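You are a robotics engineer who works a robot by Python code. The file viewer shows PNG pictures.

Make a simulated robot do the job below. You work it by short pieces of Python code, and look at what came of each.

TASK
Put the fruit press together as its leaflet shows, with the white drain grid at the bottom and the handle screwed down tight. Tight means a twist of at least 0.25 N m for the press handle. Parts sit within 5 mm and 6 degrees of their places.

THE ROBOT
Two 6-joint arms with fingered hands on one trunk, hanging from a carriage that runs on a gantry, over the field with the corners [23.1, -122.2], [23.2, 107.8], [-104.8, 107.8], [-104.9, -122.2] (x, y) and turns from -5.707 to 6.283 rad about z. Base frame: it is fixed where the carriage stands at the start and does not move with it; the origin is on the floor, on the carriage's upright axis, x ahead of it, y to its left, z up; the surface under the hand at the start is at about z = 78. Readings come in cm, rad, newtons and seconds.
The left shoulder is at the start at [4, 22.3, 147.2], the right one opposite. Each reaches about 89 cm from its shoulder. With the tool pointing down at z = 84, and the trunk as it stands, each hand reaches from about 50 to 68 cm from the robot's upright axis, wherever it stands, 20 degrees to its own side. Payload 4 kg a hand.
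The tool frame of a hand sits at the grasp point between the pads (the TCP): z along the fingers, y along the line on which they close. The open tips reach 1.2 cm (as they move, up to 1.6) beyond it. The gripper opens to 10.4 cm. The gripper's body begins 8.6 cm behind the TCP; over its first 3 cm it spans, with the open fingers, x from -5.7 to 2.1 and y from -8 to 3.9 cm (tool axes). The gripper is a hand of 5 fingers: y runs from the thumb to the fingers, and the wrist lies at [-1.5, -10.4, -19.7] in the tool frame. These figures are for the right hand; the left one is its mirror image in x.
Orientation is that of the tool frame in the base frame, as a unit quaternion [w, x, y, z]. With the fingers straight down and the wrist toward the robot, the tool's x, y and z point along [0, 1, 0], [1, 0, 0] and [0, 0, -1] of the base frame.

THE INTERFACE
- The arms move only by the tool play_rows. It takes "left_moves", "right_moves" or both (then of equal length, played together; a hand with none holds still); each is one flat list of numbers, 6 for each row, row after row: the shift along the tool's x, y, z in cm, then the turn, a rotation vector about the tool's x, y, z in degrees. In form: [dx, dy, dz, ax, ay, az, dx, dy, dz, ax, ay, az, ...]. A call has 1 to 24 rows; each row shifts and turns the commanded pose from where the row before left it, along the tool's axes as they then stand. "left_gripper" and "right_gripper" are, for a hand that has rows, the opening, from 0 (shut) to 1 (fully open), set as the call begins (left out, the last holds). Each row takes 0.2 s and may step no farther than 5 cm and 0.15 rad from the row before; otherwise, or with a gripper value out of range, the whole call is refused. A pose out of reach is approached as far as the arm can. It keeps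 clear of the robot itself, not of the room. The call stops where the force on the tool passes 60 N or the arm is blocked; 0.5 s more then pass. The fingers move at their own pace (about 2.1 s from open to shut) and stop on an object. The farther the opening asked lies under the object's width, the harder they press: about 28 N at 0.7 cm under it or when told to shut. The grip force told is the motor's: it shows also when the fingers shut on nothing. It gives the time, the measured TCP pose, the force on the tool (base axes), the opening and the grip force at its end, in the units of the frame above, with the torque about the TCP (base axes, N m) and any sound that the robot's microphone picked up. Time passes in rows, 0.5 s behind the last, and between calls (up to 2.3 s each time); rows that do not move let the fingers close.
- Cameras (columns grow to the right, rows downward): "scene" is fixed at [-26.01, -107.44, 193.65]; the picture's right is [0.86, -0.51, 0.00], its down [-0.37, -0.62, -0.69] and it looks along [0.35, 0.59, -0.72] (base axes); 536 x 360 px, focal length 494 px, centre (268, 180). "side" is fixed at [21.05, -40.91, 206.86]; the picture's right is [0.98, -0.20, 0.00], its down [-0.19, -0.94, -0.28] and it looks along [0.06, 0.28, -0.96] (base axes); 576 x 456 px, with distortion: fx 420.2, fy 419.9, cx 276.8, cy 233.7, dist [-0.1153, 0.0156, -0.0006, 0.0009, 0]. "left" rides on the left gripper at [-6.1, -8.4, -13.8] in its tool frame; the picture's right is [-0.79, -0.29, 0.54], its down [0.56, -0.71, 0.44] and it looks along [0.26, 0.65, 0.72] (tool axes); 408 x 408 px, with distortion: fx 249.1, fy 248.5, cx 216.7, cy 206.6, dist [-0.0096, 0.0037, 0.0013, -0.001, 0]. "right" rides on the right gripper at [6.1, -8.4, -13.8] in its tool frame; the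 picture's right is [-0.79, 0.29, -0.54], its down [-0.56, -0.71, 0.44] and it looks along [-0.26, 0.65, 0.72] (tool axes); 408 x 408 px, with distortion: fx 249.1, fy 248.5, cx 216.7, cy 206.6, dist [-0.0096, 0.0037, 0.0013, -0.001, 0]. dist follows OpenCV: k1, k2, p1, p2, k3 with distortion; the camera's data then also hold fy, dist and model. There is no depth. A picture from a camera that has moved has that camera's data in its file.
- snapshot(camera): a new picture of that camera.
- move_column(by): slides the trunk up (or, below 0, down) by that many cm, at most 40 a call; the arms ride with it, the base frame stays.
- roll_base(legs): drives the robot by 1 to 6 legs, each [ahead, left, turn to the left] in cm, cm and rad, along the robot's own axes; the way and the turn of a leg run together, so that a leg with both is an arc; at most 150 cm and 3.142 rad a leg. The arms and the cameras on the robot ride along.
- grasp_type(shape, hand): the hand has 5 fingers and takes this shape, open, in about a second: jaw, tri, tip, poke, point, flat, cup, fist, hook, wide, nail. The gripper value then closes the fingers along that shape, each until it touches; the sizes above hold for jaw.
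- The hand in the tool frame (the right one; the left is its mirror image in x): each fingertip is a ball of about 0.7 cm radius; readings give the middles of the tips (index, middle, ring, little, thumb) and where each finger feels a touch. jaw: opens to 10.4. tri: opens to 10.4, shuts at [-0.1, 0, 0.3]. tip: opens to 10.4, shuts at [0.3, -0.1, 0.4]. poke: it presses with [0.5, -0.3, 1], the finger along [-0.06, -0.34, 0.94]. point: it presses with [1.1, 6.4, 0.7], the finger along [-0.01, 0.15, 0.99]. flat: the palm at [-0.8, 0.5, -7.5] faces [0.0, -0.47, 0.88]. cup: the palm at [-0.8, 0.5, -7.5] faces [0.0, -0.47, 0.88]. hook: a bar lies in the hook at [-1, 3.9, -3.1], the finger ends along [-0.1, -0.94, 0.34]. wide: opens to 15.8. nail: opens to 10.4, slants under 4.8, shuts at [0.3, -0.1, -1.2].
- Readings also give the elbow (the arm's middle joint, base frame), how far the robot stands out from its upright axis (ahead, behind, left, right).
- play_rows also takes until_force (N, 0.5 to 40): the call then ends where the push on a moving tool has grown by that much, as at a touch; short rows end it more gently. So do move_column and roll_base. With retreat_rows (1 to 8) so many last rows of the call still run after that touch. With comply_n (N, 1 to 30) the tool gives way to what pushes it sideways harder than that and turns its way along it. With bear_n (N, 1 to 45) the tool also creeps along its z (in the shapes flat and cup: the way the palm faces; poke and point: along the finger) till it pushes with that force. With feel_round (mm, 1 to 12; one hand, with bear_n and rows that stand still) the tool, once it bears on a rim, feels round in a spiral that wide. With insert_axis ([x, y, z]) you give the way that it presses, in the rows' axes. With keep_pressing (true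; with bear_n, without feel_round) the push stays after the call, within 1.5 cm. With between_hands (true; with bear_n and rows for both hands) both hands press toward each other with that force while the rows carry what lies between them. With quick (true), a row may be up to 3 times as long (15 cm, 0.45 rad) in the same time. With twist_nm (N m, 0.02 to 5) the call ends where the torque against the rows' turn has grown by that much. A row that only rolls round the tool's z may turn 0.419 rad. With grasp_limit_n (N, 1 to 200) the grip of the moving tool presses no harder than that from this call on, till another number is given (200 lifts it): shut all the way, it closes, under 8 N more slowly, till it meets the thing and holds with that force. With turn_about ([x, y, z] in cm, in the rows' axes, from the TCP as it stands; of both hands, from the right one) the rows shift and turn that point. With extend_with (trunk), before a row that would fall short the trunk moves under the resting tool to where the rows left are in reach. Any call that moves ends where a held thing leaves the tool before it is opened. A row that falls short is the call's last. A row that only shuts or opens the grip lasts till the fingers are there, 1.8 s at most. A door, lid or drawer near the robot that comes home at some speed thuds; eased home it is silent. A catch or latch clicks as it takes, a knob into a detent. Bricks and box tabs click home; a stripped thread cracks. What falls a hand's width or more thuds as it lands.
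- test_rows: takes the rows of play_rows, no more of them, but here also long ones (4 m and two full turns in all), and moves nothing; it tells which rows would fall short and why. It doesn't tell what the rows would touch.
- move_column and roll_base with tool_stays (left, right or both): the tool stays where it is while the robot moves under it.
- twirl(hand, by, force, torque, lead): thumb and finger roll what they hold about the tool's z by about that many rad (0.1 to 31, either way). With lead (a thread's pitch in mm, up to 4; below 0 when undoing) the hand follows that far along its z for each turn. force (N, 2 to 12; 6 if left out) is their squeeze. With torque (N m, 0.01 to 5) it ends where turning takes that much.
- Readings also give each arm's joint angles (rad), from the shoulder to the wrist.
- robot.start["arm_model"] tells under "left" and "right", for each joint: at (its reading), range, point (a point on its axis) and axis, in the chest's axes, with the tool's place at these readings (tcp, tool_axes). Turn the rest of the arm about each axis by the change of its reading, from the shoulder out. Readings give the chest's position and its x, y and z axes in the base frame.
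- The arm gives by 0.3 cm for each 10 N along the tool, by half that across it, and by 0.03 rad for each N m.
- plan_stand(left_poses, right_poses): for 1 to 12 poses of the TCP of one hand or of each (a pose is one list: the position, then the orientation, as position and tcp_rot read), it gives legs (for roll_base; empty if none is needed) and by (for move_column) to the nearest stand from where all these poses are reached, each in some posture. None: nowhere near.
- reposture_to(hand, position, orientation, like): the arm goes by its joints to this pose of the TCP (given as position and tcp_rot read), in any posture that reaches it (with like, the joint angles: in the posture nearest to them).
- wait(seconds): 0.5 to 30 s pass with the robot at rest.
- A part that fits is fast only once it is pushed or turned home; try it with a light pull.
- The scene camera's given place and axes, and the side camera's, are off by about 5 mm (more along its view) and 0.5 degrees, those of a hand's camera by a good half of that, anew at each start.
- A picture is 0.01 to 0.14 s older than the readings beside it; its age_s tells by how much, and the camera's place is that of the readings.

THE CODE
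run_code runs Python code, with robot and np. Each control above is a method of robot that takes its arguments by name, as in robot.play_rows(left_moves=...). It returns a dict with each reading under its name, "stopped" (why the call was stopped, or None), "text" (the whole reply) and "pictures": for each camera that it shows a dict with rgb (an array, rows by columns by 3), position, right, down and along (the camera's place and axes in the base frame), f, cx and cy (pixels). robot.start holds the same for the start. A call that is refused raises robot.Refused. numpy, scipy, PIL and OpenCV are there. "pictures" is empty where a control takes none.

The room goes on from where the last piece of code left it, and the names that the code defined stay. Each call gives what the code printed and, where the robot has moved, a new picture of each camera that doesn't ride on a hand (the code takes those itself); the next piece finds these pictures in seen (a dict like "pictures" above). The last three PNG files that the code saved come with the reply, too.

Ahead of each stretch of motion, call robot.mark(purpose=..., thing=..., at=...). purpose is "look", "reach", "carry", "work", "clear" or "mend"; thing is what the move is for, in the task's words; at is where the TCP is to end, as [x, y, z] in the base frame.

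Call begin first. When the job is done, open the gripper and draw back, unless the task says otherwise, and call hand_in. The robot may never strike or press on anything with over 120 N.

Request:
begin()

```text
The code runs in /workdir/runs/start0.
time_s: 0.0
left_position: [40.81, 43.05, 98.14]
left_tcp_rot: [0.0, 0.707, 0.707, 0.0]
left_contact_force: [0.7, 0.5, -0.7]
left_torque: [-0.03, 0.01, 0.02]
left_width: 10.35
left_gripper_force: 0.0
left_shape: jaw
left_fingertips: [[-1.09, 5.75, 0.25], [1.01, 5.89, 0.42], [3.09, 5.84, -0.01], [5.54, 5.52, -1.78], [-0.06, -5.85, 0.27]]
left_joint angles: [-0.309, 0.648, 0.0, 1.918, 0.456, -0.915, 0.262]
left_elbow: [-1.19, 43.02, 120.19]
right_position: [48.67, -38.58, 116.76]
right_tcp_rot: [0.0, 0.708, 0.706, 0.0]
right_contact_force: [-0.1, -0.4, -0.7]
right_torque: [0.03, -0.02, 0.0]
right_width: 10.36
right_gripper_force: 0.0
right_shape: jaw
right_fingertips: [[1.06, 5.82, 0.26], [-1.05, 5.91, 0.45], [-3.03, 5.97, -0.02], [-5.43, 5.51, -1.75], [-0.01, -5.94, 0.11]]
right_joint angles: [-0.763, 2.047, 0.0, 2.101, 0.319, -0.476, 1.766]
right_elbow: [17.05, -53.15, 156.48]
trunk travel left (down, up): [-72.5, 7.5]
robot x, y, heading: [-0.3, 0.18, 0.0]
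stands out: [56.3, 9.4, 50.4, 60.9]
chest position: [0.07, 0.06, 147.19]
chest axes: [[1.0, 0.0, 0.0], [0.0, 1.0, 0.0], [0.0, 0.0, 1.0]]
at 0 s; pictures: scene, side
```

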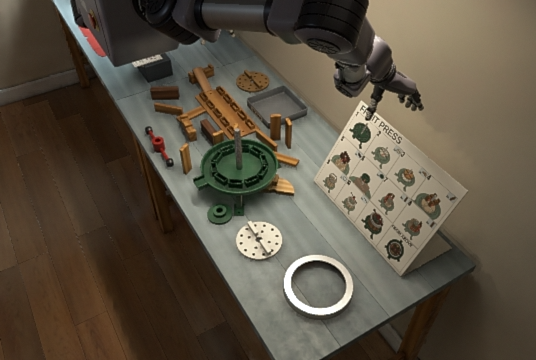

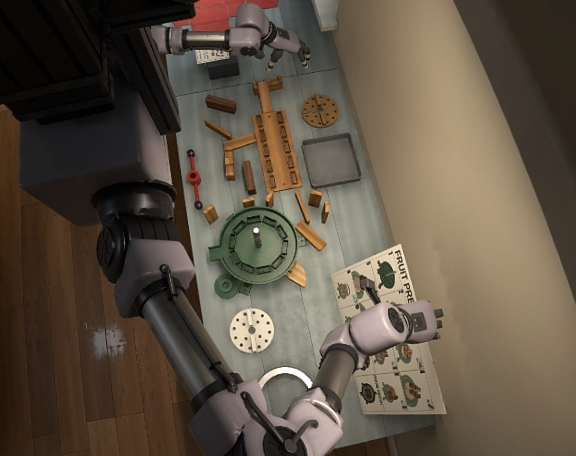

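```python
from PIL import Image
import cv2, json
print(robot.start.keys())
P=robot.start['pictures']
for k,v in P.items():
    print(k,{a:(b if a!='rgb' else b.shape) for a,b in v.items()})
def save(img,name,s=1,box=None):
    im=Image.fromarray(np.asarray(img).astype(np.uint8))
    if box: im=im.crop(box)
    im=im.resize((int(im.width*s),int(im.height*s)),Image.LANCZOS)
    im.save(name)
r=robot.snapshot(camera='right'); l=robot.snapshot(camera='left')
print(r['text'])
R0=r['pictures']['right'];L0=l['pictures']['left']
save(R0['rgb'],'r0.png',2.5);save(L0['rgb'],'l0.png',2.5)
save(P['scene']['rgb'],'s0.png',6,(305,90,480,285))
print(json.dumps(robot.start['arm_model'],default=str))
```

```text
dict_keys(['stopped', 'text', 'time_s', 'left_position', 'left_tcp_rot', 'left_contact_force', 'left_torque', 'left_width', 'left_gripper_force', 'left_shape', 'left_fingertips', 'left_joint angles', 'left_elbow', 'right_position', 'right_tcp_rot', 'right_contact_force', 'right_torque', 'right_width', 'right_gripper_force', 'right_shape', 'right_fingertips', 'right_joint angles', 'right_elbow', 'trunk travel left (down, up)', 'robot x, y, heading', 'stands out', 'chest position', 'chest axes', 'pictures', 'arm_model'])
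scene {'position': array([ -26.01, -107.44,  193.65]), 'right': array([ 0.862 , -0.5068,  0.    ]), 'down': array([-0.367 , -0.6243, -0.6896]), 'along': array([ 0.3495,  0.5945, -0.7242]), 'f': 494.5, 'cx': 268.0, 'cy': 180.0, 'age_s': 0.043, 'rgb': (360, 536, 3)}
right {'position': array([ 40.32, -32.53, 130.63]), 'right': array([ 0.2882, -0.7875,  0.5448]), 'down': array([-0.7054, -0.5594, -0.4354]), 'along': array([ 0.6476, -0.2588, -0.7167]), 'f': 249.1, 'cx': 216.7, 'cy': 206.6, 'fy': 248.5, 'dist': array([-0.0096,  0.0037,  0.0013, -0.001 ,  0.    ]), 'model': 'radial', 'age_s': 0.05, 'rgb': (408, 408, 3)}
left {'position': array([ 32.46,  36.76, 111.79]), 'right': array([-0.2878, -0.789 , -0.5428]), 'down': array([-0.7052,  0.5581, -0.4373]), 'along': array([ 0.648 ,  0.2569, -0.7169]), 'f': 249.1, 'cx': 216.7, 'cy': 206.6, 'fy': 248.5, 'dist': array([-0.0096,  0.0037,  0.0013, -0.001 ,  0.    ]), 'model': 'radial', 'age_s': 0.046, 'rgb': (408, 408, 3)}
side {'position': array([ 21.05, -40.91, 206.86]), 'right': array([ 0.9805, -0.1966,  0.    ]), 'down': array([-0.1886, -0.9406, -0.2825]), 'along': array([ 0.0555,  0.2769, -0.9593]), 'f': 420.2, 'cx': 276.8, 'cy': 233.7, 'fy': 419.9, 'dist': array([-0.1153,  0.0156, -0.0006,  0.0009,  0.    ]), 'model': 'radial', 'age_s': 0.044, 'rgb': (456, 576, 3)}
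taken
{"left": {"at": [-0.3084, 0.64787, 0.0, 1.91864, 0.45605, -0.9149, 0.26267], "range": [[-1.15192, 2.96706], [-0.40143, 2.56563], [0.0, 0.0], [0.03491, 2.51327], [-2.86234, 2.86234], [-2.00713, 2.00713], [-3.00197, 3.00197]], "point": [[4.0, 15.24, 0.0], [4.0, 22.3, 0.0], [1.5, 28.53, -7.84], [-1.44, 43.07, -27.06], [8.52, 42.75, -29.8], [30.36, 44.47, -29.37], [33.67, 44.47, -33.77]], "axis": [[0.0, -1.0, 0.0], [0.9528, 0.0, -0.3035], [0.0, 0.0, 0.0], [-0.1832, -0.7973, -0.5751], [-0.9783, 0.2057, 0.0264], [-0.2073, -0.9657, -0.1562], [-0.6018, 0.0, 0.7986]], "slides": [false, false, false, false, false, false, false], "tcp": [40.81, 42.97, -49.1], "tool_axes": [[0.0, 1.0, -0.0001], [1.0, 0.0, 0.0], [0.0, -0.0001, -1.0]]}, "right": {"at": [-0.76288, 2.04692, 0.0, 2.1005, 0.3187, -0.47578, 1.76697], "range": [[-1.15192, 2.96706], [-0.40143, 2.56563], [0.0, 0.0], [0.03491, 2.51327], [-2.86234, 2.86234], [-2.00713, 2.00713], [-3.00197, 3.00197]], "point": [[4.0, -15.23, 0.0], [4.0, -22.3, 0.0], [7.27, -31.47, 3.42], [17.09, -52.88, 9.31], [23.6, -50.77, 1.57], [38.24, -40.11, -10.77], [41.55, -40.11, -15.17]], "axis": [[0.0, -1.0, 0.0], [-0.7229, 0.0, 0.691], [0.0, 0.0, 0.0], [0.6141, 0.4584, 0.6424], [0.4637, 0.4491, -0.7637], [0.7833, 0.195, 0.5903], [0.6018, 0.0, -0.7986]], "slides": [false, false, false, false, false, false, false], "tcp": [48.69, -38.61, -30.5], "tool_axes": [[0.0, 1.0, 0.0], [1.0, 0.0, 0.0], [0.0, 0.0, -1.0]]}}
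at 0 s; pictures: r0.png, l0.png, s0.png
```

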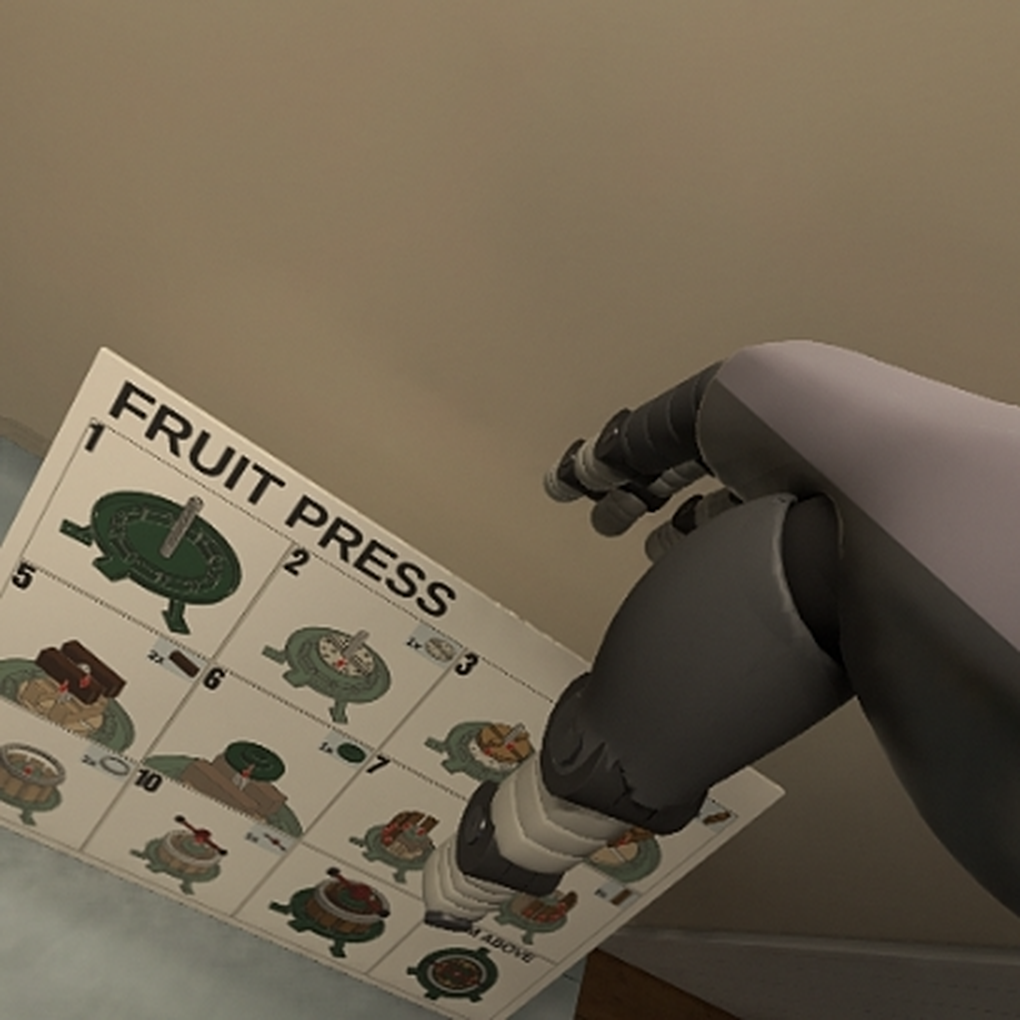

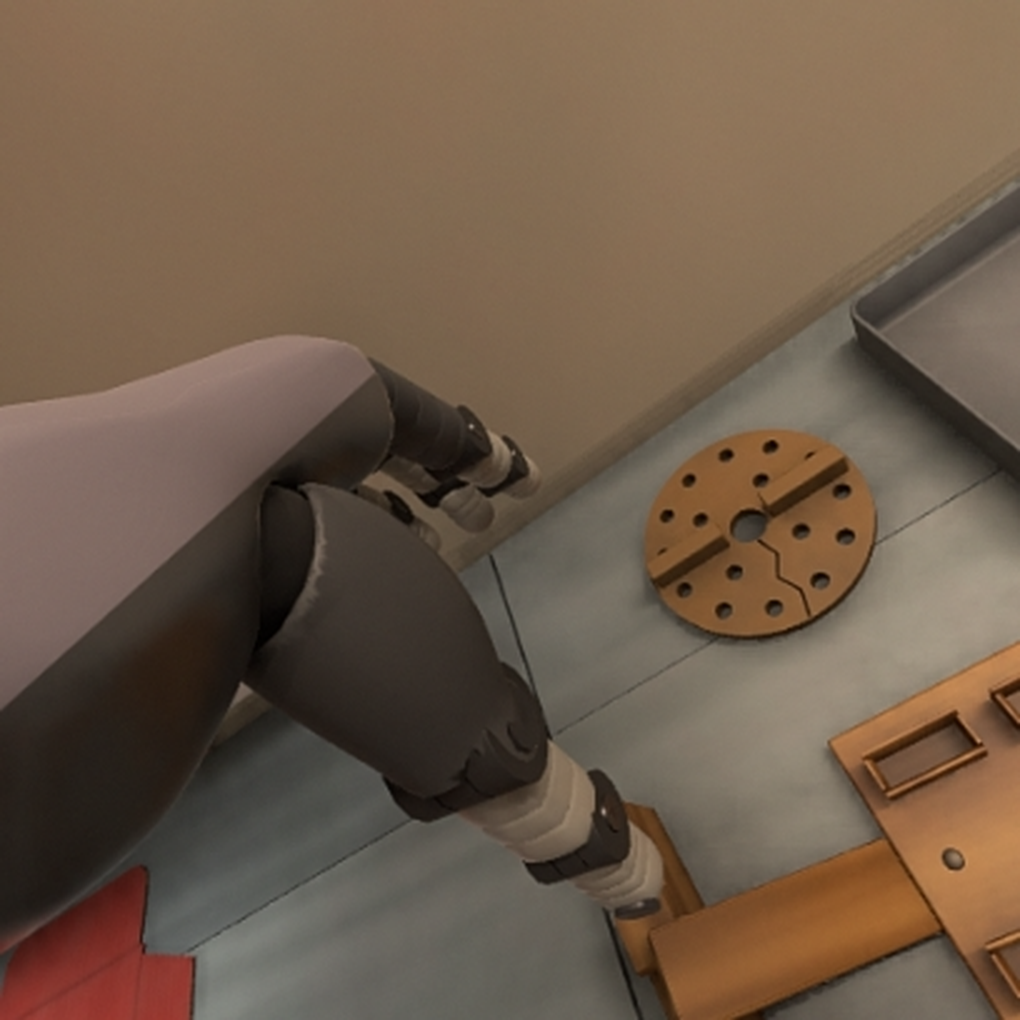

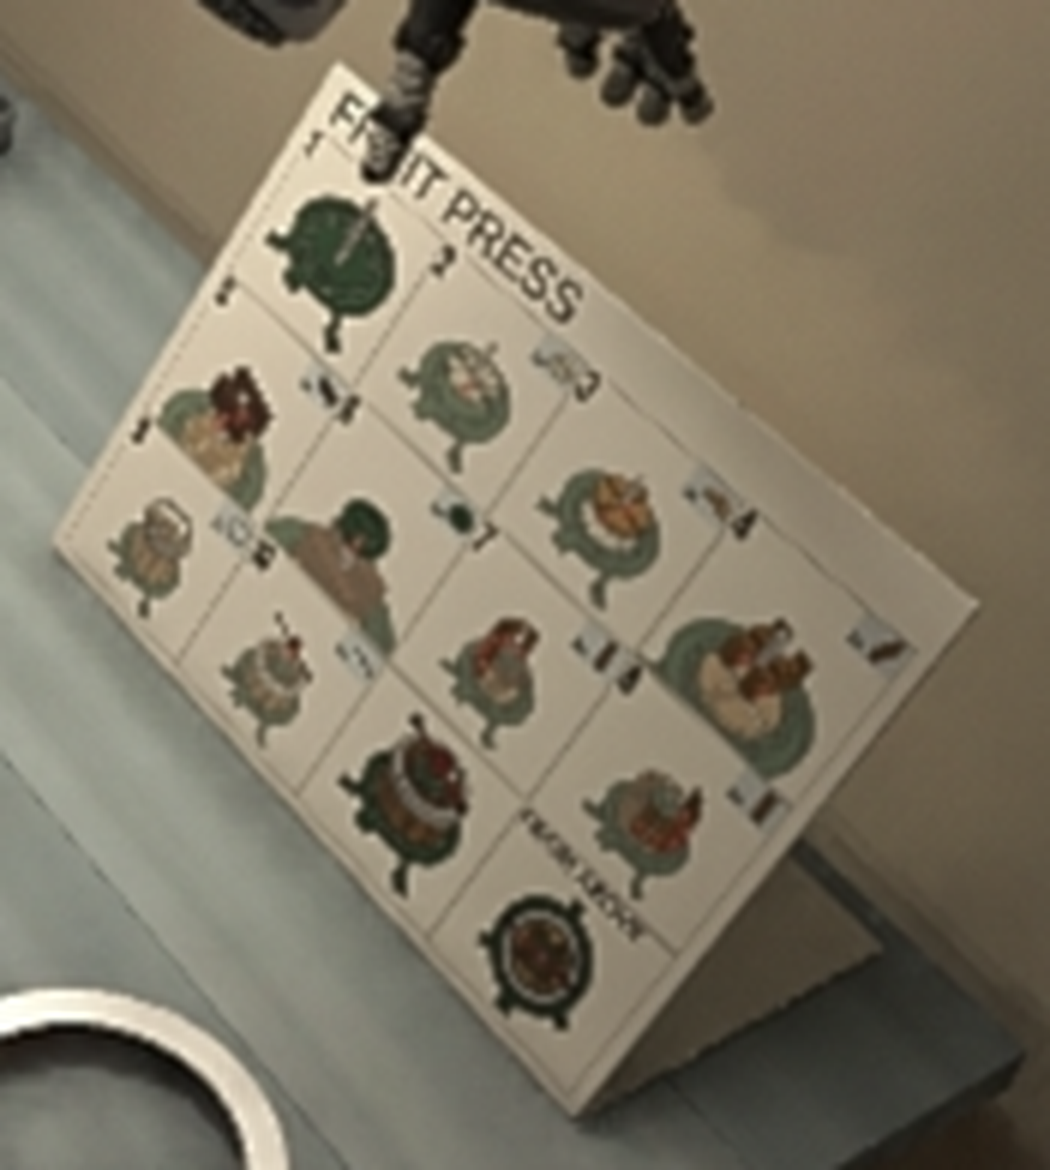

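```python
save(P['side']['rgb'],'a.png',5,(170,40,380,250))
save(P['side']['rgb'],'b.png',5,(180,180,380,400))
save(P['scene']['rgb'],'c.png',6,(130,50,320,240))
```

```text
at 0 s; pictures: a.png, b.png, c.png
```

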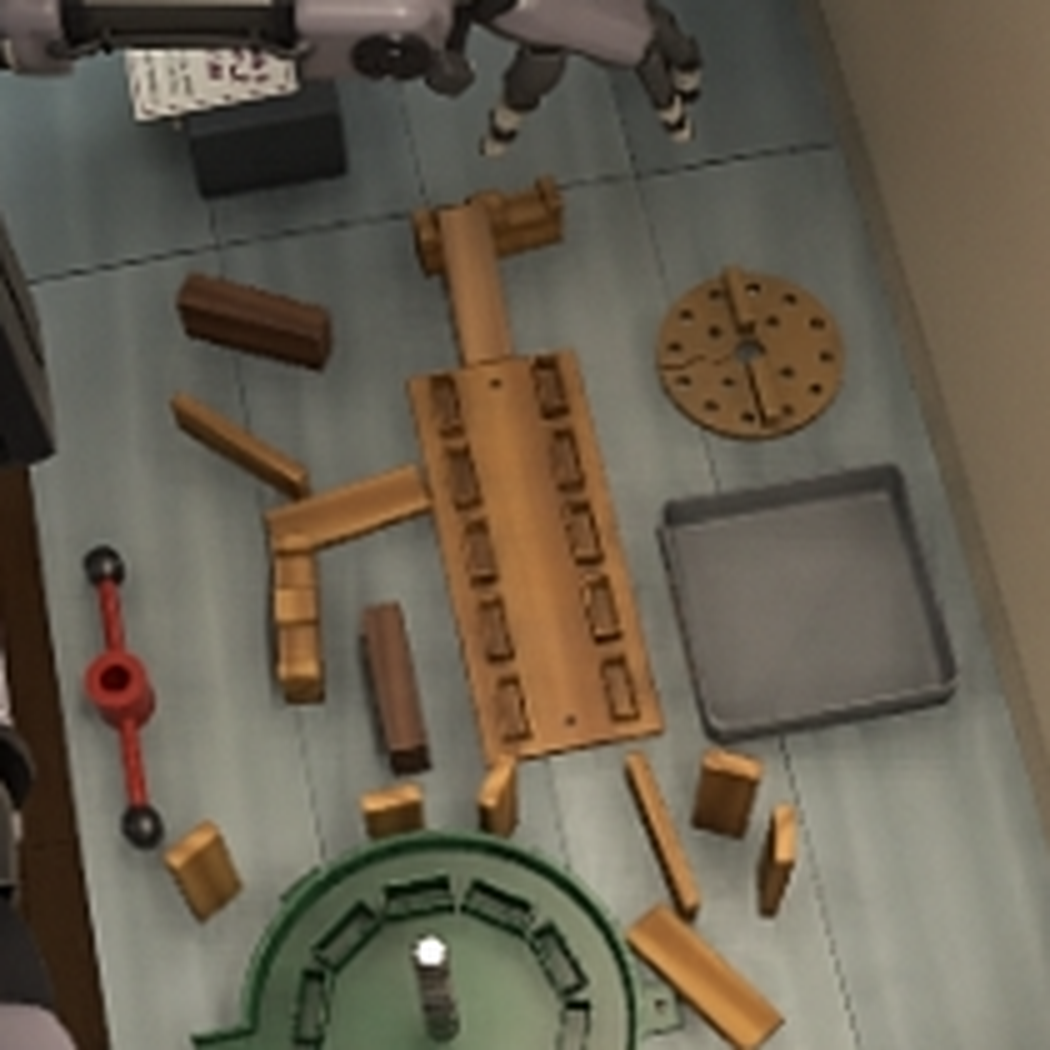

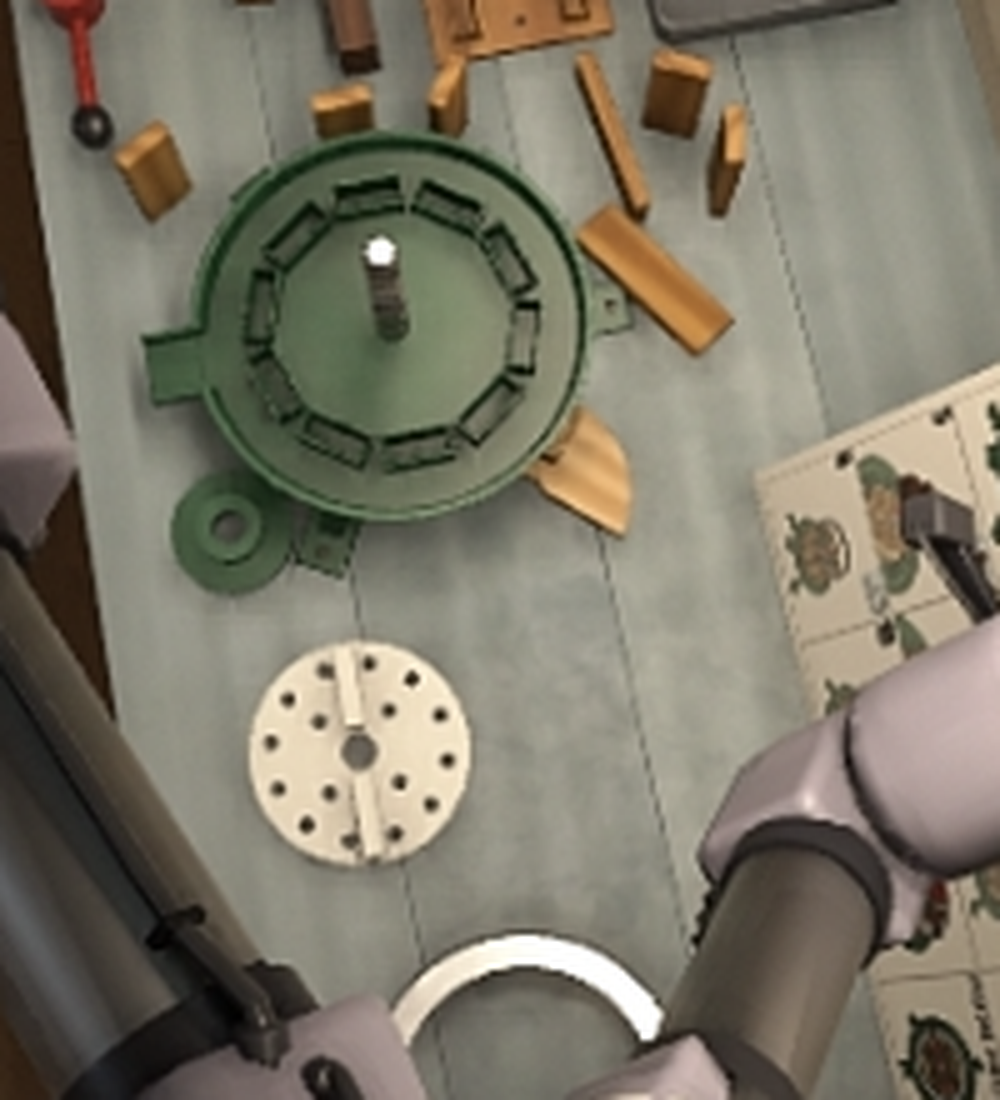

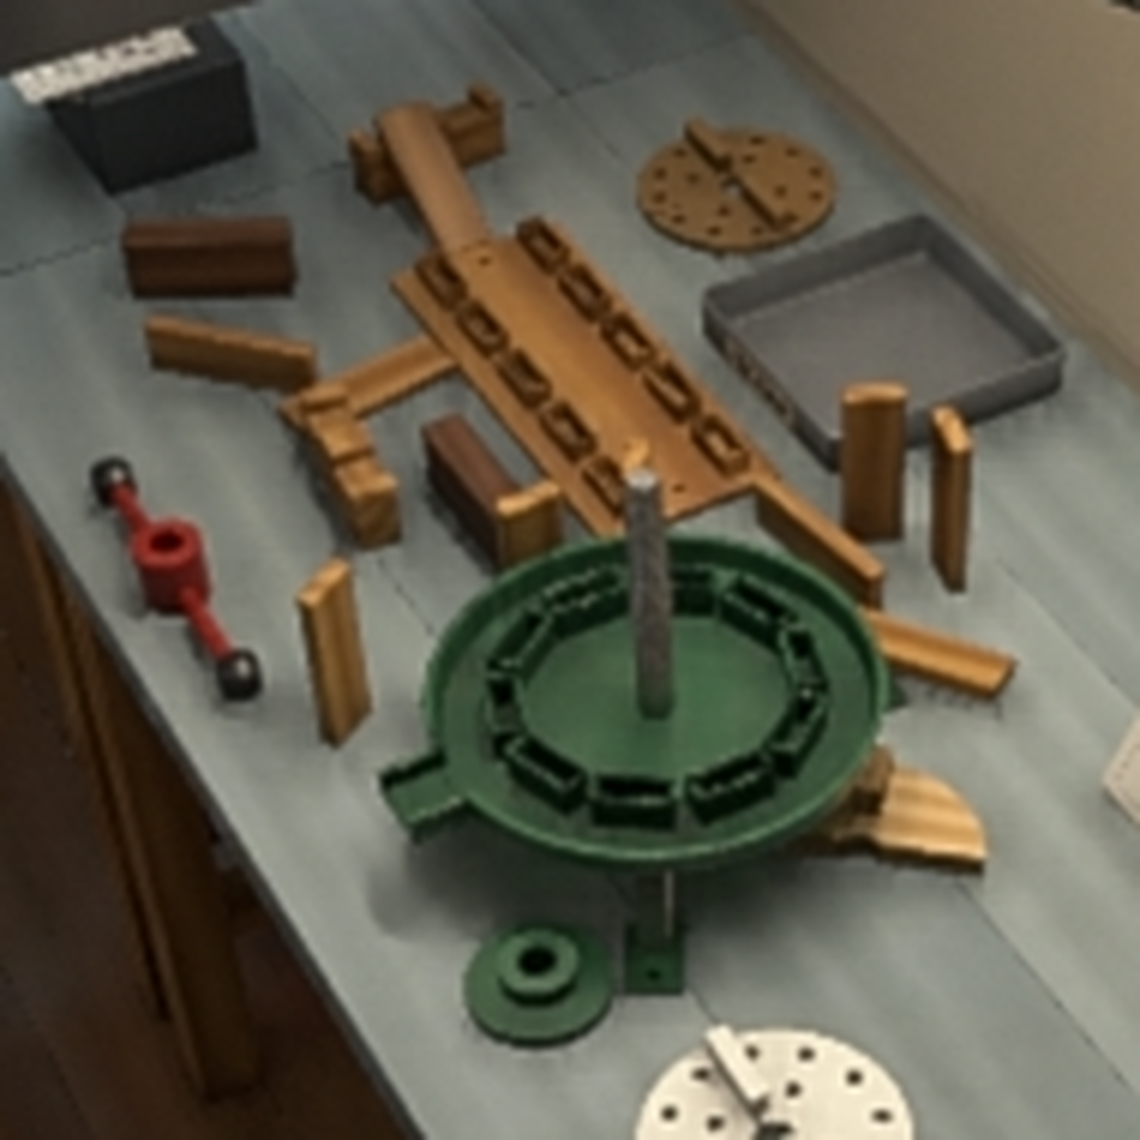

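```python
from scipy.spatial.transform import Rotation as Rot
from scipy.optimize import least_squares
def K_of(c):
    return np.array([[c['f'],0,c['cx']],[0,c.get('fy',c['f']),c['cy']],[0,0,1.]]), np.array(c.get('dist',np.zeros(5)),float)
def Rc(c): return np.array([c['right'],c['down'],c['along']],float)
def proj(c,X):
    X=np.atleast_2d(np.array(X,float)); K,d=K_of(c)
    Y=(X-c['position'])@Rc(c).T
    x=Y[:,0]/Y[:,2];y=Y[:,1]/Y[:,2];r2=x*x+y*y
    k=1+d[0]*r2+d[1]*r2**2+d[4]*r2**3
    xd=x*k+2*d[2]*x*y+d[3]*(r2+2*x*x); yd=y*k+d[2]*(r2+2*y*y)+2*d[3]*x*y
    return np.stack([K[0,0]*xd+K[0,2],K[1,1]*yd+K[1,2]],1)
def ray(c,uv):
    K,d=K_of(c); p=cv2.undistortPoints(np.array(uv,float).reshape(-1,1,2),K,d).reshape(-1,2)
    D=np.c_[p,np.ones(len(p))]@Rc(c); return D/np.linalg.norm(D,axis=1,keepdims=True)
def onz(c,uv,z):
    D=ray(c,uv); t=(z-c['position'][2])/D[:,2]; return np.squeeze(c['position']+D*t[:,None])
def tri(*obs):
    A=np.zeros((3,3));b=np.zeros(3)
    for c,uv in obs:
        d=ray(c,uv)[0];M=np.eye(3)-np.outer(d,d);A+=M;b+=M@c['position']
    X=np.linalg.solve(A,b)
    return X,[float(np.linalg.norm(np.cross(X-c['position'],ray(c,uv)[0]))) for c,uv in obs]
np.set_printoptions(precision=2,suppress=True,linewidth=150)
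SC=P['scene'];SD=P['side']
def a2(u,v): return (170+u/5-.5,40+v/5-.5)
def b2(u,v): return (180+u/5-.5,180+v/5-.5)
def c2(u,v): return (130+u/6-.5,50+v/6-.5)
pts={'spindle top':(b2(380,250),c2(641,480)),'spindle base':(b2(393,325),c2(655,708)),'washer':(b2(229,525),c2(536,962)),'hub':(a2(115,678),c2(166,543)),
'ball1':(a2(103,566),c2(112,478)),'ball2':(a2(142,826),c2(239,674)),'brown grid':(a2(749,350),c2(735,188)),'rack hole1':(a2(496,383),c2(485,261)),'rack hole2':(a2(570,720),c2(679,489)),
'foot hole':(b2(323,552),c2(655,973)),'stave top':(a2(730,765),c2(875,392)),'half corner':(b2(622,533),c2(985,858))}
for k,(u,v) in pts.items(): print(k,*tri((SD,u),(SC,v)))
save(R0['rgb'],'a.png',5,(0,130,220,330))
save(R0['rgb'],'b.png',5,(0,250,300,408))
save(P['scene']['rgb'],'c.png',6,(190,200,370,330))
```

```text
spindle top [21.94 -7.56 99.13] [0.029260135632158738, 0.029260135632170396]
spindle base [21.96 -7.53 83.39] [0.02523809016772955, 0.025238090167717286]
washer [  9.86 -17.06  79.75] [0.09270547677283918, 0.09270547677284154]
hub [ 5.24 20.41 81.07] [0.10029796297336328, 0.10029796297336804]
ball1 [ 5.26 29.93 78.88] [0.08716102142123279, 0.0871610214212389]
ball2 [ 5.28 10.68 78.86] [0.11247967671696558, 0.11247967671695872]
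brown grid [52.47 38.77 77.28] [0.0162273895277097, 0.01622738952773352]
rack hole1 [34.22 39.26 77.82] [0.01980220810226707, 0.019802208102270742]
rack hole2 [34.14 12.8  78.11] [0.06221533503296569, 0.06221533503297407]
foot hole [ 15.17 -19.58  78.28] [0.12099196929293209, 0.12099196929293668]
stave top [42.01  3.61 88.63] [0.1010504355345788, 0.1010504355345755]
half corner [ 33.34 -22.15  79.2 ] [0.07446417758604673, 0.07446417758603621]
at 0 s; pictures: a.png, b.png, c.png
```

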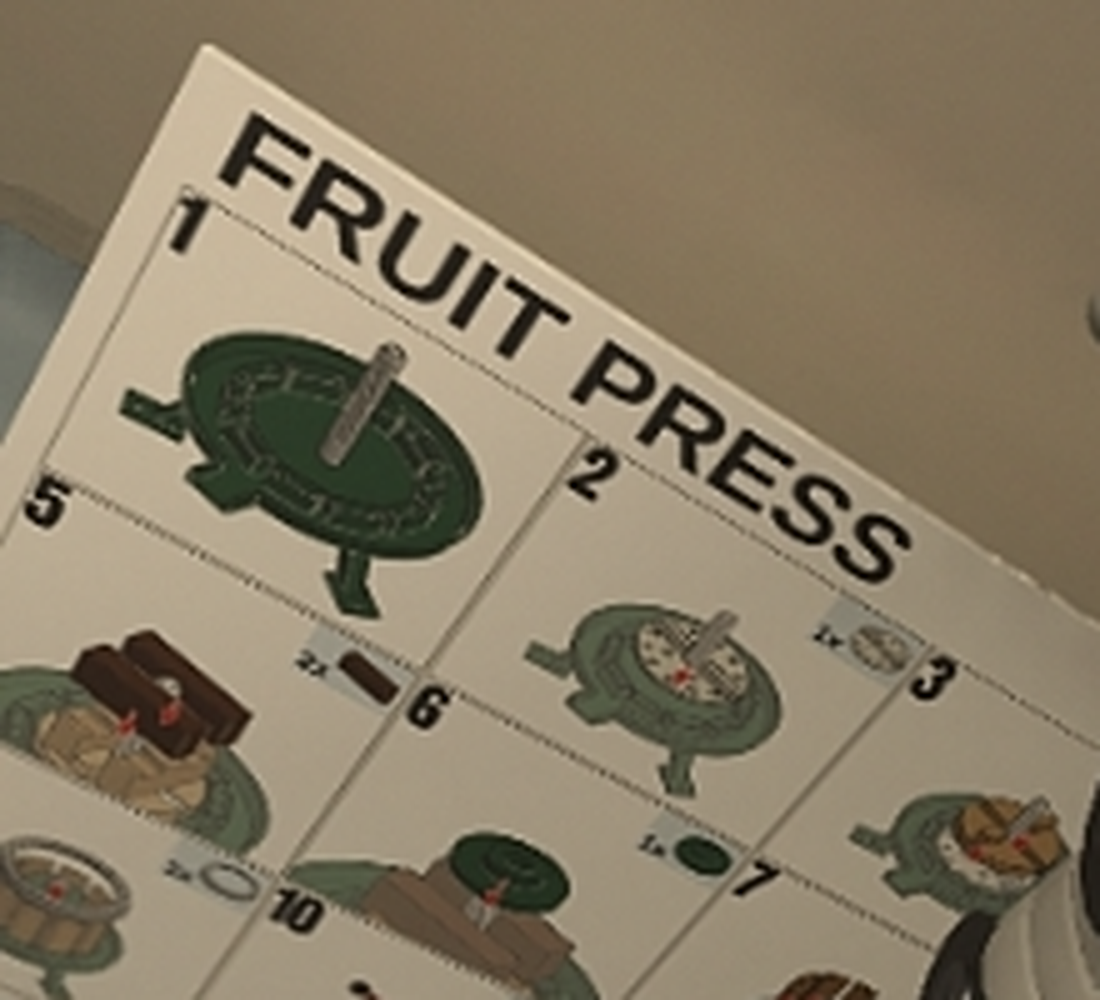

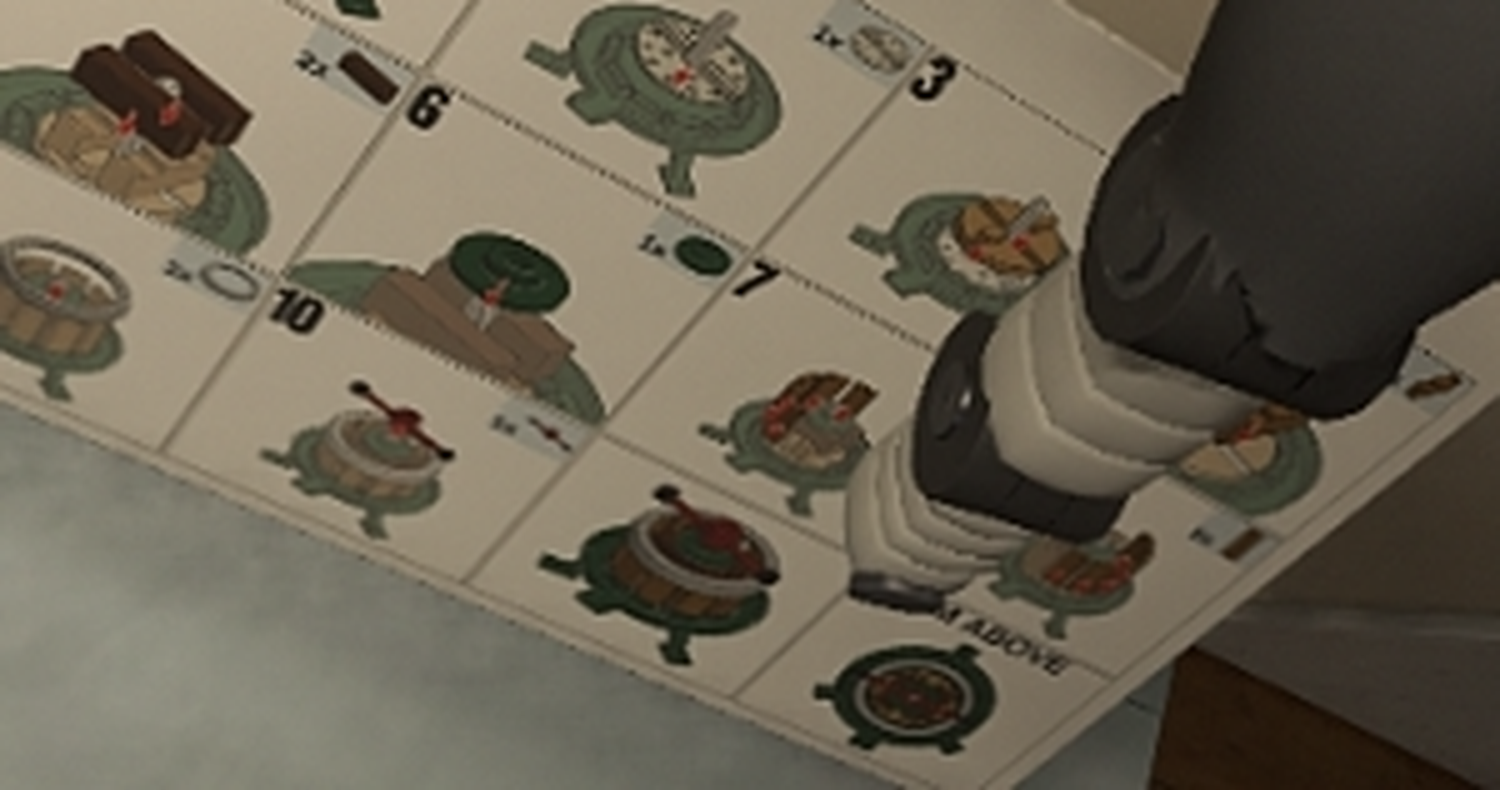

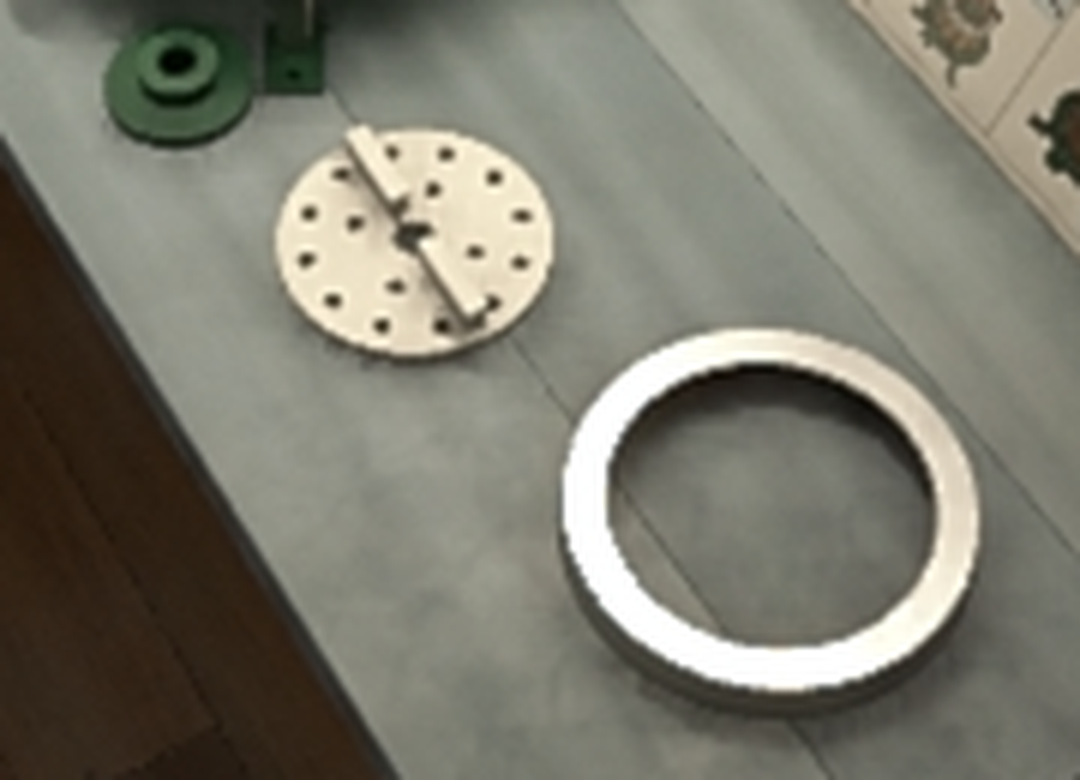

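```python
from PIL import ImageDraw
def ortho(c,x0,x1,y0,y1,z,s=12,grid=5,name=None,gain=1.0):
    # picture: right=+x, up=+y
    xs=np.arange(x0,x1,1/s); ys=np.arange(y1,y0,-1/s)
    X,Y=np.meshgrid(xs,ys); uv=proj(c,np.c_[X.ravel(),Y.ravel(),np.full(X.size,z)]).astype(np.float32)
    im=cv2.remap(np.ascontiguousarray(c['rgb']),uv[:,0].reshape(X.shape),uv[:,1].reshape(X.shape),cv2.INTER_CUBIC)
    im=np.clip(im*gain,0,255).astype(np.uint8)
    I=Image.fromarray(im); d=ImageDraw.Draw(I,'RGBA')
    if grid:
        for x in np.arange(np.ceil(x0/grid)*grid,x1,grid):
            d.line([((x-x0)*s,0),((x-x0)*s,I.height)],fill=(0,255,255,70)); d.text(((x-x0)*s+2,2),'%g'%x,fill=(255,255,0,255))
        for y in np.arange(np.ceil(y0/grid)*grid,y1,grid):
            d.line([(0,(y1-y)*s),(I.width,(y1-y)*s)],fill=(0,255,255,70)); d.text((2,(y1-y)*s+2),'%g'%y,fill=(255,255,0,255))
    if name: I.save(name)
    return I
ortho(SD,-5,70,-70,70,77.8,10,name='a.png');ortho(SC,-5,70,-70,70,77.8,10,name='b.png')
def s2(u,v): return (305+u/6-.5,90+v/6-.5)
print(onz(SC,s2(55,545),77.8),onz(SC,s2(577,1115),77.8))
print(tri((SC,s2(338,62)),(R0,(103/2.5,347/2.5))),tri((SC,s2(980,603)),(R0,(785/2.5,790/2.5))))
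```

```text
[ 42.55 -19.95  77.8 ] [ 42.92 -61.73  77.8 ]
(array([ 56.55, -20.84, 105.32]), [0.19822692351001017, 0.1982269235100176]) (array([ 56.73, -62.27, 105.22]), [0.02024102167719172, 0.020241021677220247])
at 0 s; pictures: a.png, b.png
```

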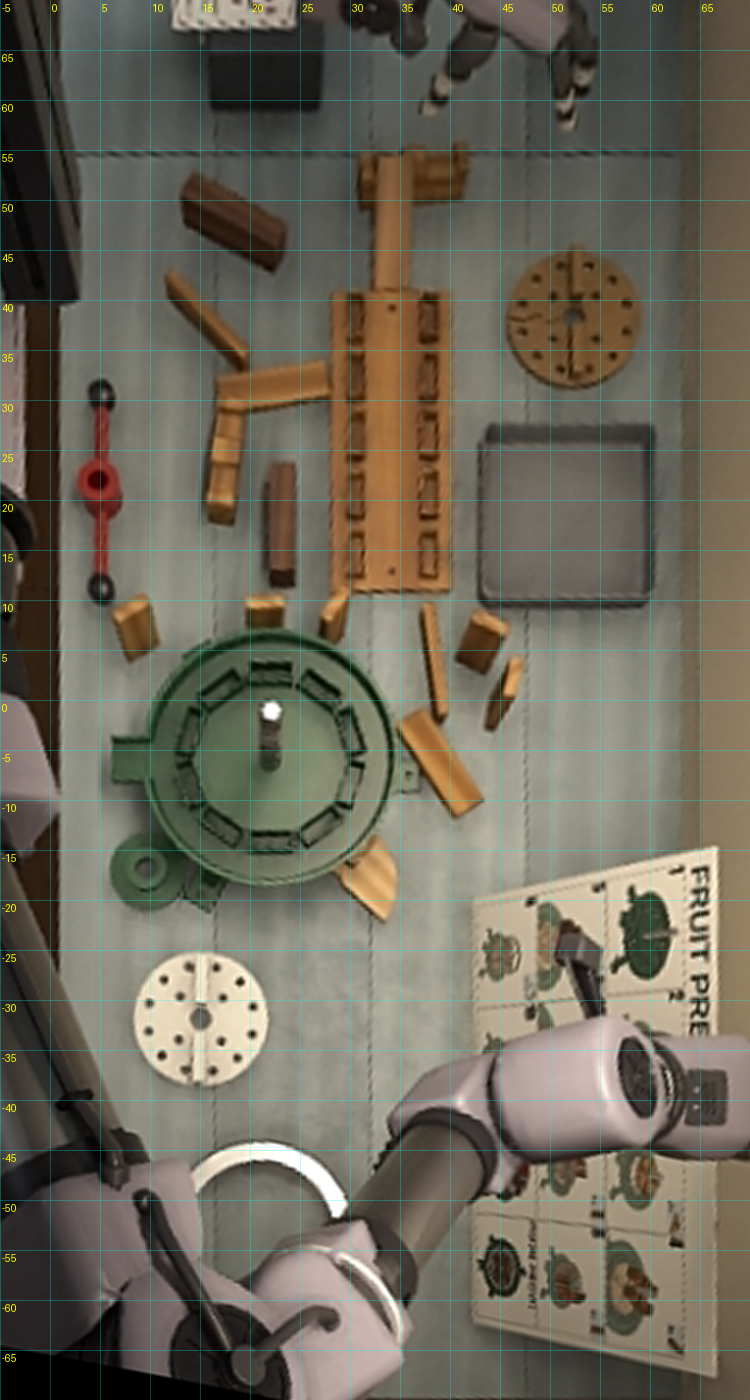

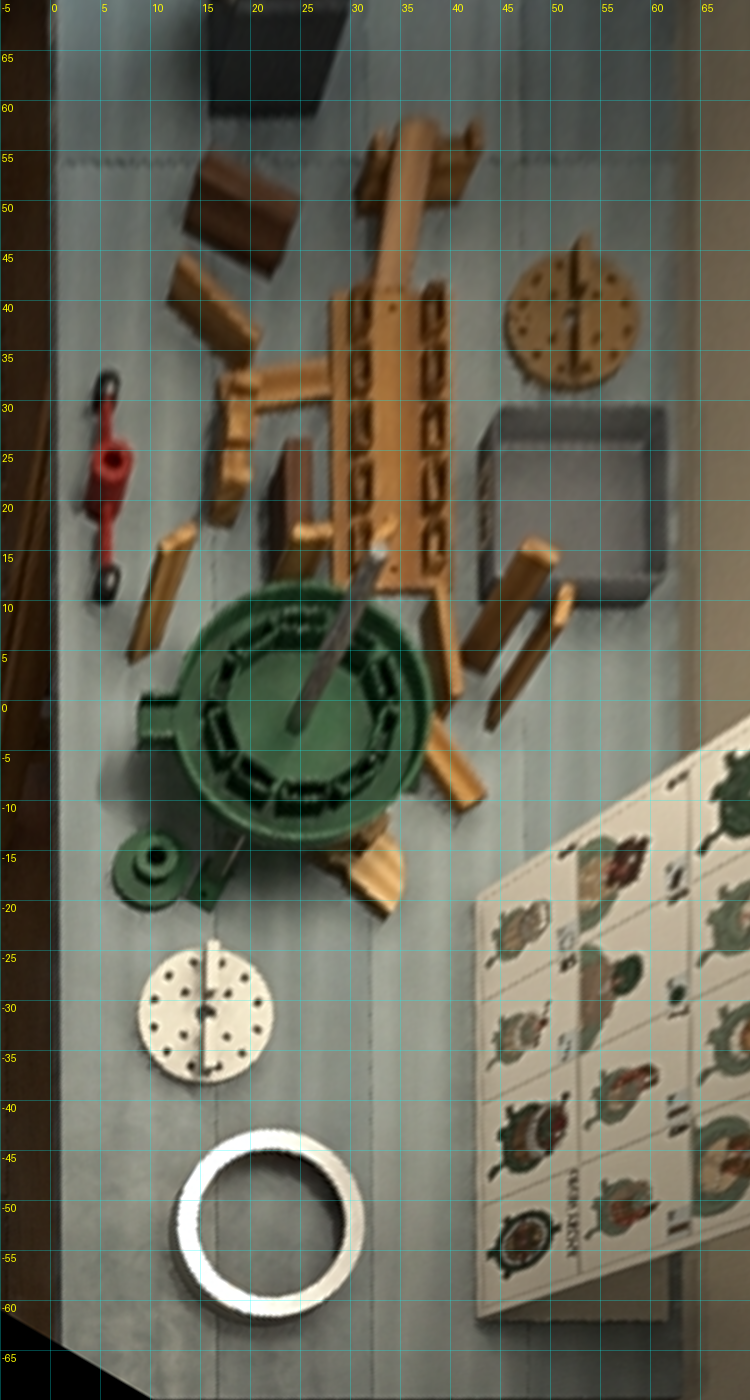

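```python
AM=robot.start['arm_model']
def q2R(q): return Rot.from_quat([q[1],q[2],q[3],q[0]]).as_matrix()
def R2q(R):
    q=Rot.from_matrix(R).as_quat(); return [float(q[3]),float(q[0]),float(q[1]),float(q[2])]
def rod(a,t):
    x,y,z=a;c=np.cos(t);s=np.sin(t);C=1-c
    return np.array([[c+x*x*C,x*y*C-z*s,x*z*C+y*s],[y*x*C+z*s,c+y*y*C,y*z*C-x*s],[z*x*C-y*s,z*y*C+x*s,c+z*z*C]])
ACT=[0,1,3,4,5,6]
_M={h:dict(at=np.array(m['at']),pt=np.array(m['point']),ax=np.array([np.array(a)/max(np.linalg.norm(a),1e-9) for a in m['axis']]),tcp=np.array(m['tcp']),R=Rot.from_matrix(np.array(m['tool_axes']).T).as_matrix(),rg=np.array(m['range'])) for h,m in AM.items()}
def fk(h,q,full=False):
    m=_M[h];R=np.eye(3);t=np.zeros(3);pts=[];axs=[]
    for i in ACT:
        p=R@m['pt'][i]+t;a=R@m['ax'][i];pts.append(p);axs.append(a)
        Q=rod(a,q[i]-m['at'][i]);R=Q@R;t=Q@(t-p)+p
    if full: return R@m['tcp']+t,R@m['R'],np.array(pts),np.array(axs)
    return R@m['tcp']+t,R@m['R']
def Rz(d): return rod([0,0,1.],np.radians(d))
def Rx(d): return rod([1.,0,0],np.radians(d))
def Ry(d): return rod([0,1.,0],np.radians(d))
def ik(h,p,R,stand,q0,it=60):
    # stand=(x,y,zchest,heading deg)
    B=Rz(stand[3]);pc=B.T@(np.array(p,float)-np.array(stand[:3]));Rc_=B.T@R;q=np.array(q0,float).copy();rg=_M[h]['rg']
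    for k in range(it):
        t,Rr,pts,axs=fk(h,q,True)
        e=np.r_[pc-t,20*Rot.from_matrix(Rc_@Rr.T).as_rotvec()]
        if np.linalg.norm(e)<0.01: break
        J=np.vstack([np.cross(axs,t-pts).T,20*axs.T])
        dq=np.linalg.solve(J.T@J+0.3*np.eye(6),J.T@e);n=np.abs(dq).max()
        if n>.3:dq*=.3/n
        q[ACT]+=dq;q=np.clip(q,rg[:,0],rg[:,1])
    mar=np.min(np.minimum(q-rg[:,0],rg[:,1]-q)[ACT])
    return q,float(np.linalg.norm(e)),float(mar),B@pts[2]+np.array(stand[:3])
DOWN=np.array([[0,1,0],[1,0,0],[0,0,-1.]]).T
def ori(yaw=0,tx=0,ty=0): return Rz(yaw)@DOWN@Rx(tx)@Ry(ty)
S0=robot.start
print(fk('left',S0['left_joint angles']),fk('right',S0['right_joint angles']))
qL=np.array(S0['left_joint angles']);qR=np.array(S0['right_joint angles'])
for st in [(-30,-7,147,0),(-30,-7,135,0),(-20,-7,147,0),(-20,-7,135,0),(-35,-7,125,0)]:
    print(st)
    for yaw in range(-90,136,30):
        q,e,m,el=ik('right',[22,-7.5,94],ori(yaw),st,qL)
        print('  ',yaw,q,round(e,2),round(m,2),el)
```

```text
(array([ 40.77,  43.  , -49.14]), array([[ 0.,  1., -0.],
       [ 1., -0.,  0.],
       [ 0., -0., -1.]])) (array([ 48.67, -38.6 , -30.51]), array([[-0.,  1., -0.],
       [ 1.,  0., -0.],
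       [-0., -0., -1.]]))
(-30, -7, 147, 0)
   -90 [ 0.65 -0.4   0.    0.39 -1.02 -1.58  2.27] 14.55 0.0 [ -4.42 -15.86 123.61]
   -60 [ 0.33 -0.4   0.    0.85 -1.29 -1.3   1.64] 16.57 0.0 [-12.75 -15.86 118.07]
   -30 [ 0.17 -0.4   0.    1.13 -1.19 -0.97  1.01] 16.13 0.0 [-17.76 -15.86 116.26]
   0 [ 0.12 -0.4   0.    1.31 -0.73 -0.85  0.2 ] 13.81 0.0 [-19.11 -15.86 115.93]
   30 [ 0.18 -0.4   0.    1.38 -0.2  -1.01 -0.52] 7.42 0.0 [-17.31 -15.86 116.39]
   60 [ 0.31 -0.39  0.    1.31  0.16 -1.27 -1.01] 0.0 0.01 [-13.41 -16.15 117.65]
   90 [ 0.5  -0.32  0.    1.07  0.36 -1.5  -1.44] 0.0 0.08 [ -7.79 -18.47 119.72]
   120 [ 0.78 -0.31  0.    0.59  0.4  -1.58 -1.89] 0.0 0.1 [ -0.86 -18.95 125.7 ]
(-30, -7, 135, 0)
   -90 [ 0.51 -0.4   0.    0.97 -1.24 -1.83  1.87] 21.21 0.0 [ -7.85 -15.86 108.86]
   -60 [ 0.29 -0.4   0.    1.28 -1.42 -1.47  1.26] 25.12 0.0 [-13.93 -15.86 105.56]
   -30 [ 0.17 -0.4   0.    1.53 -1.27 -1.17  0.6 ] 26.87 0.0 [-17.6  -15.86 104.31]
   0 [ 0.17 -0.4   0.    1.69 -0.83 -1.17 -0.1 ] 24.41 0.0 [-17.75 -15.86 104.27]
   30 [ 0.23 -0.4   0.    1.71 -0.34 -1.37 -0.59] 15.68 0.0 [-15.76 -15.86 104.87]
   60 [ 0.35 -0.4   0.    1.62  0.05 -1.61 -0.95] 6.07 0.0 [-12.23 -15.86 106.31]
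   90 [ 0.51 -0.4   0.    1.42  0.3  -1.83 -1.29] 0.01 0.01 [ -7.88 -16.05 108.75]
   120 [ 0.69 -0.37  0.    1.13  0.37 -2.   -1.7 ] 0.0 0.01 [ -3.28 -16.89 112.13]
(-20, -7, 147, 0)
   -90 [ 0.14 -0.4   0.    1.07 -1.39 -1.6   1.98] 22.88 0.0 [ -8.69 -15.86 116.03]
   -60 [-0.07 -0.4   0.    1.31 -1.54 -1.19  1.46] 24.11 0.0 [-15.15 -15.86 115.19]
   -30 [-0.19 -0.4   0.    1.51 -1.35 -0.83  0.8 ] 23.66 0.0 [-19.09 -15.86 115.33]
   0 [-0.2  -0.4   0.    1.69 -0.77 -0.81 -0.12] 22.72 0.0 [-19.24 -15.86 115.35]
   30 [-0.13 -0.4   0.    1.75 -0.27 -1.07 -0.74] 15.86 0.0 [-17.   -15.86 115.2 ]
   60 [-0.   -0.4   0.    1.68  0.05 -1.37 -1.13] 7.54 0.0 [-12.98 -15.86 115.32]
   90 [ 0.16 -0.4   0.    1.52  0.22 -1.65 -1.48] 2.02 0.0 [ -7.93 -15.86 116.22]
   120 [ 0.33 -0.4   0.    1.28  0.22 -1.86 -1.87] 0.87 0.0 [ -2.89 -15.86 118.01]
(-20, -7, 135, 0)
   -90 [ 0.11 -0.4   0.    1.45 -1.72 -1.67  1.63] 31.25 0.0 [ -9.65 -15.86 103.82]
   -60 [-0.11 -0.4   0.    1.65 -1.92 -1.15  1.12] 35.03 0.0 [-16.39 -15.86 103.18]
   -30 [-0.22 -0.4   0.    1.82 -1.8  -0.73  0.39] 38.57 0.0 [-19.93 -15.86 103.42]
   0 [-0.1  -0.4   0.    1.93 -1.51 -0.8  -0.66] 47.65 0.0 [-16.45 -15.86 103.18]
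   30 [ 0.03 -0.4   0.    2.11 -0.69 -1.45 -1.  ] 32.88 0.0 [-11.93 -15.86 103.44]
   60 [ 0.09 -0.4   0.    1.99 -0.17 -1.75 -1.16] 17.06 0.0 [-10.17 -15.86 103.72]
   90 [ 0.22 -0.4   0.    1.82  0.09 -2.   -1.41] 9.57 0.0 [ -6.05 -15.86 104.78]
   120 [ 0.37 -0.4   0.    1.62  0.16 -2.01 -1.77] 9.21 0.0 [ -1.75 -15.86 106.55]
(-35, -7, 125, 0)
   -90 [ 0.79 -0.4   0.    0.86 -1.12 -1.99  1.81] 19.2 0.0 [ -6.34 -15.86 104.89]
   -60 [ 0.57 -0.4   0.    1.23 -1.33 -1.67  1.18] 23.94 0.0 [-11.41 -15.86  99.93]
   -30 [ 0.45 -0.4   0.    1.5  -1.21 -1.42  0.54] 26.38 0.0 [-14.53 -15.86  97.77]
   0 [ 0.44 -0.4   0.    1.65 -0.82 -1.42 -0.06] 23.32 0.0 [-14.77 -15.86  97.63]
   30 [ 0.5  -0.4   0.    1.66 -0.34 -1.58 -0.48] 14.24 0.0 [-13.2  -15.86  98.62]
   60 [ 0.61 -0.4   0.    1.55  0.09 -1.76 -0.82] 4.42 0.0 [-10.42 -15.86 100.73]
   90 [ 0.76 -0.37  0.    1.34  0.39 -1.94 -1.16] 0.01 0.03 [ -6.75 -16.95 103.72]
   120 [ 0.95 -0.34  0.    1.    0.5  -2.01 -1.58] 2.03 0.0 [ -2.89 -17.89 108.49]
at 0 s; pictures: none, as the robot has not moved
```

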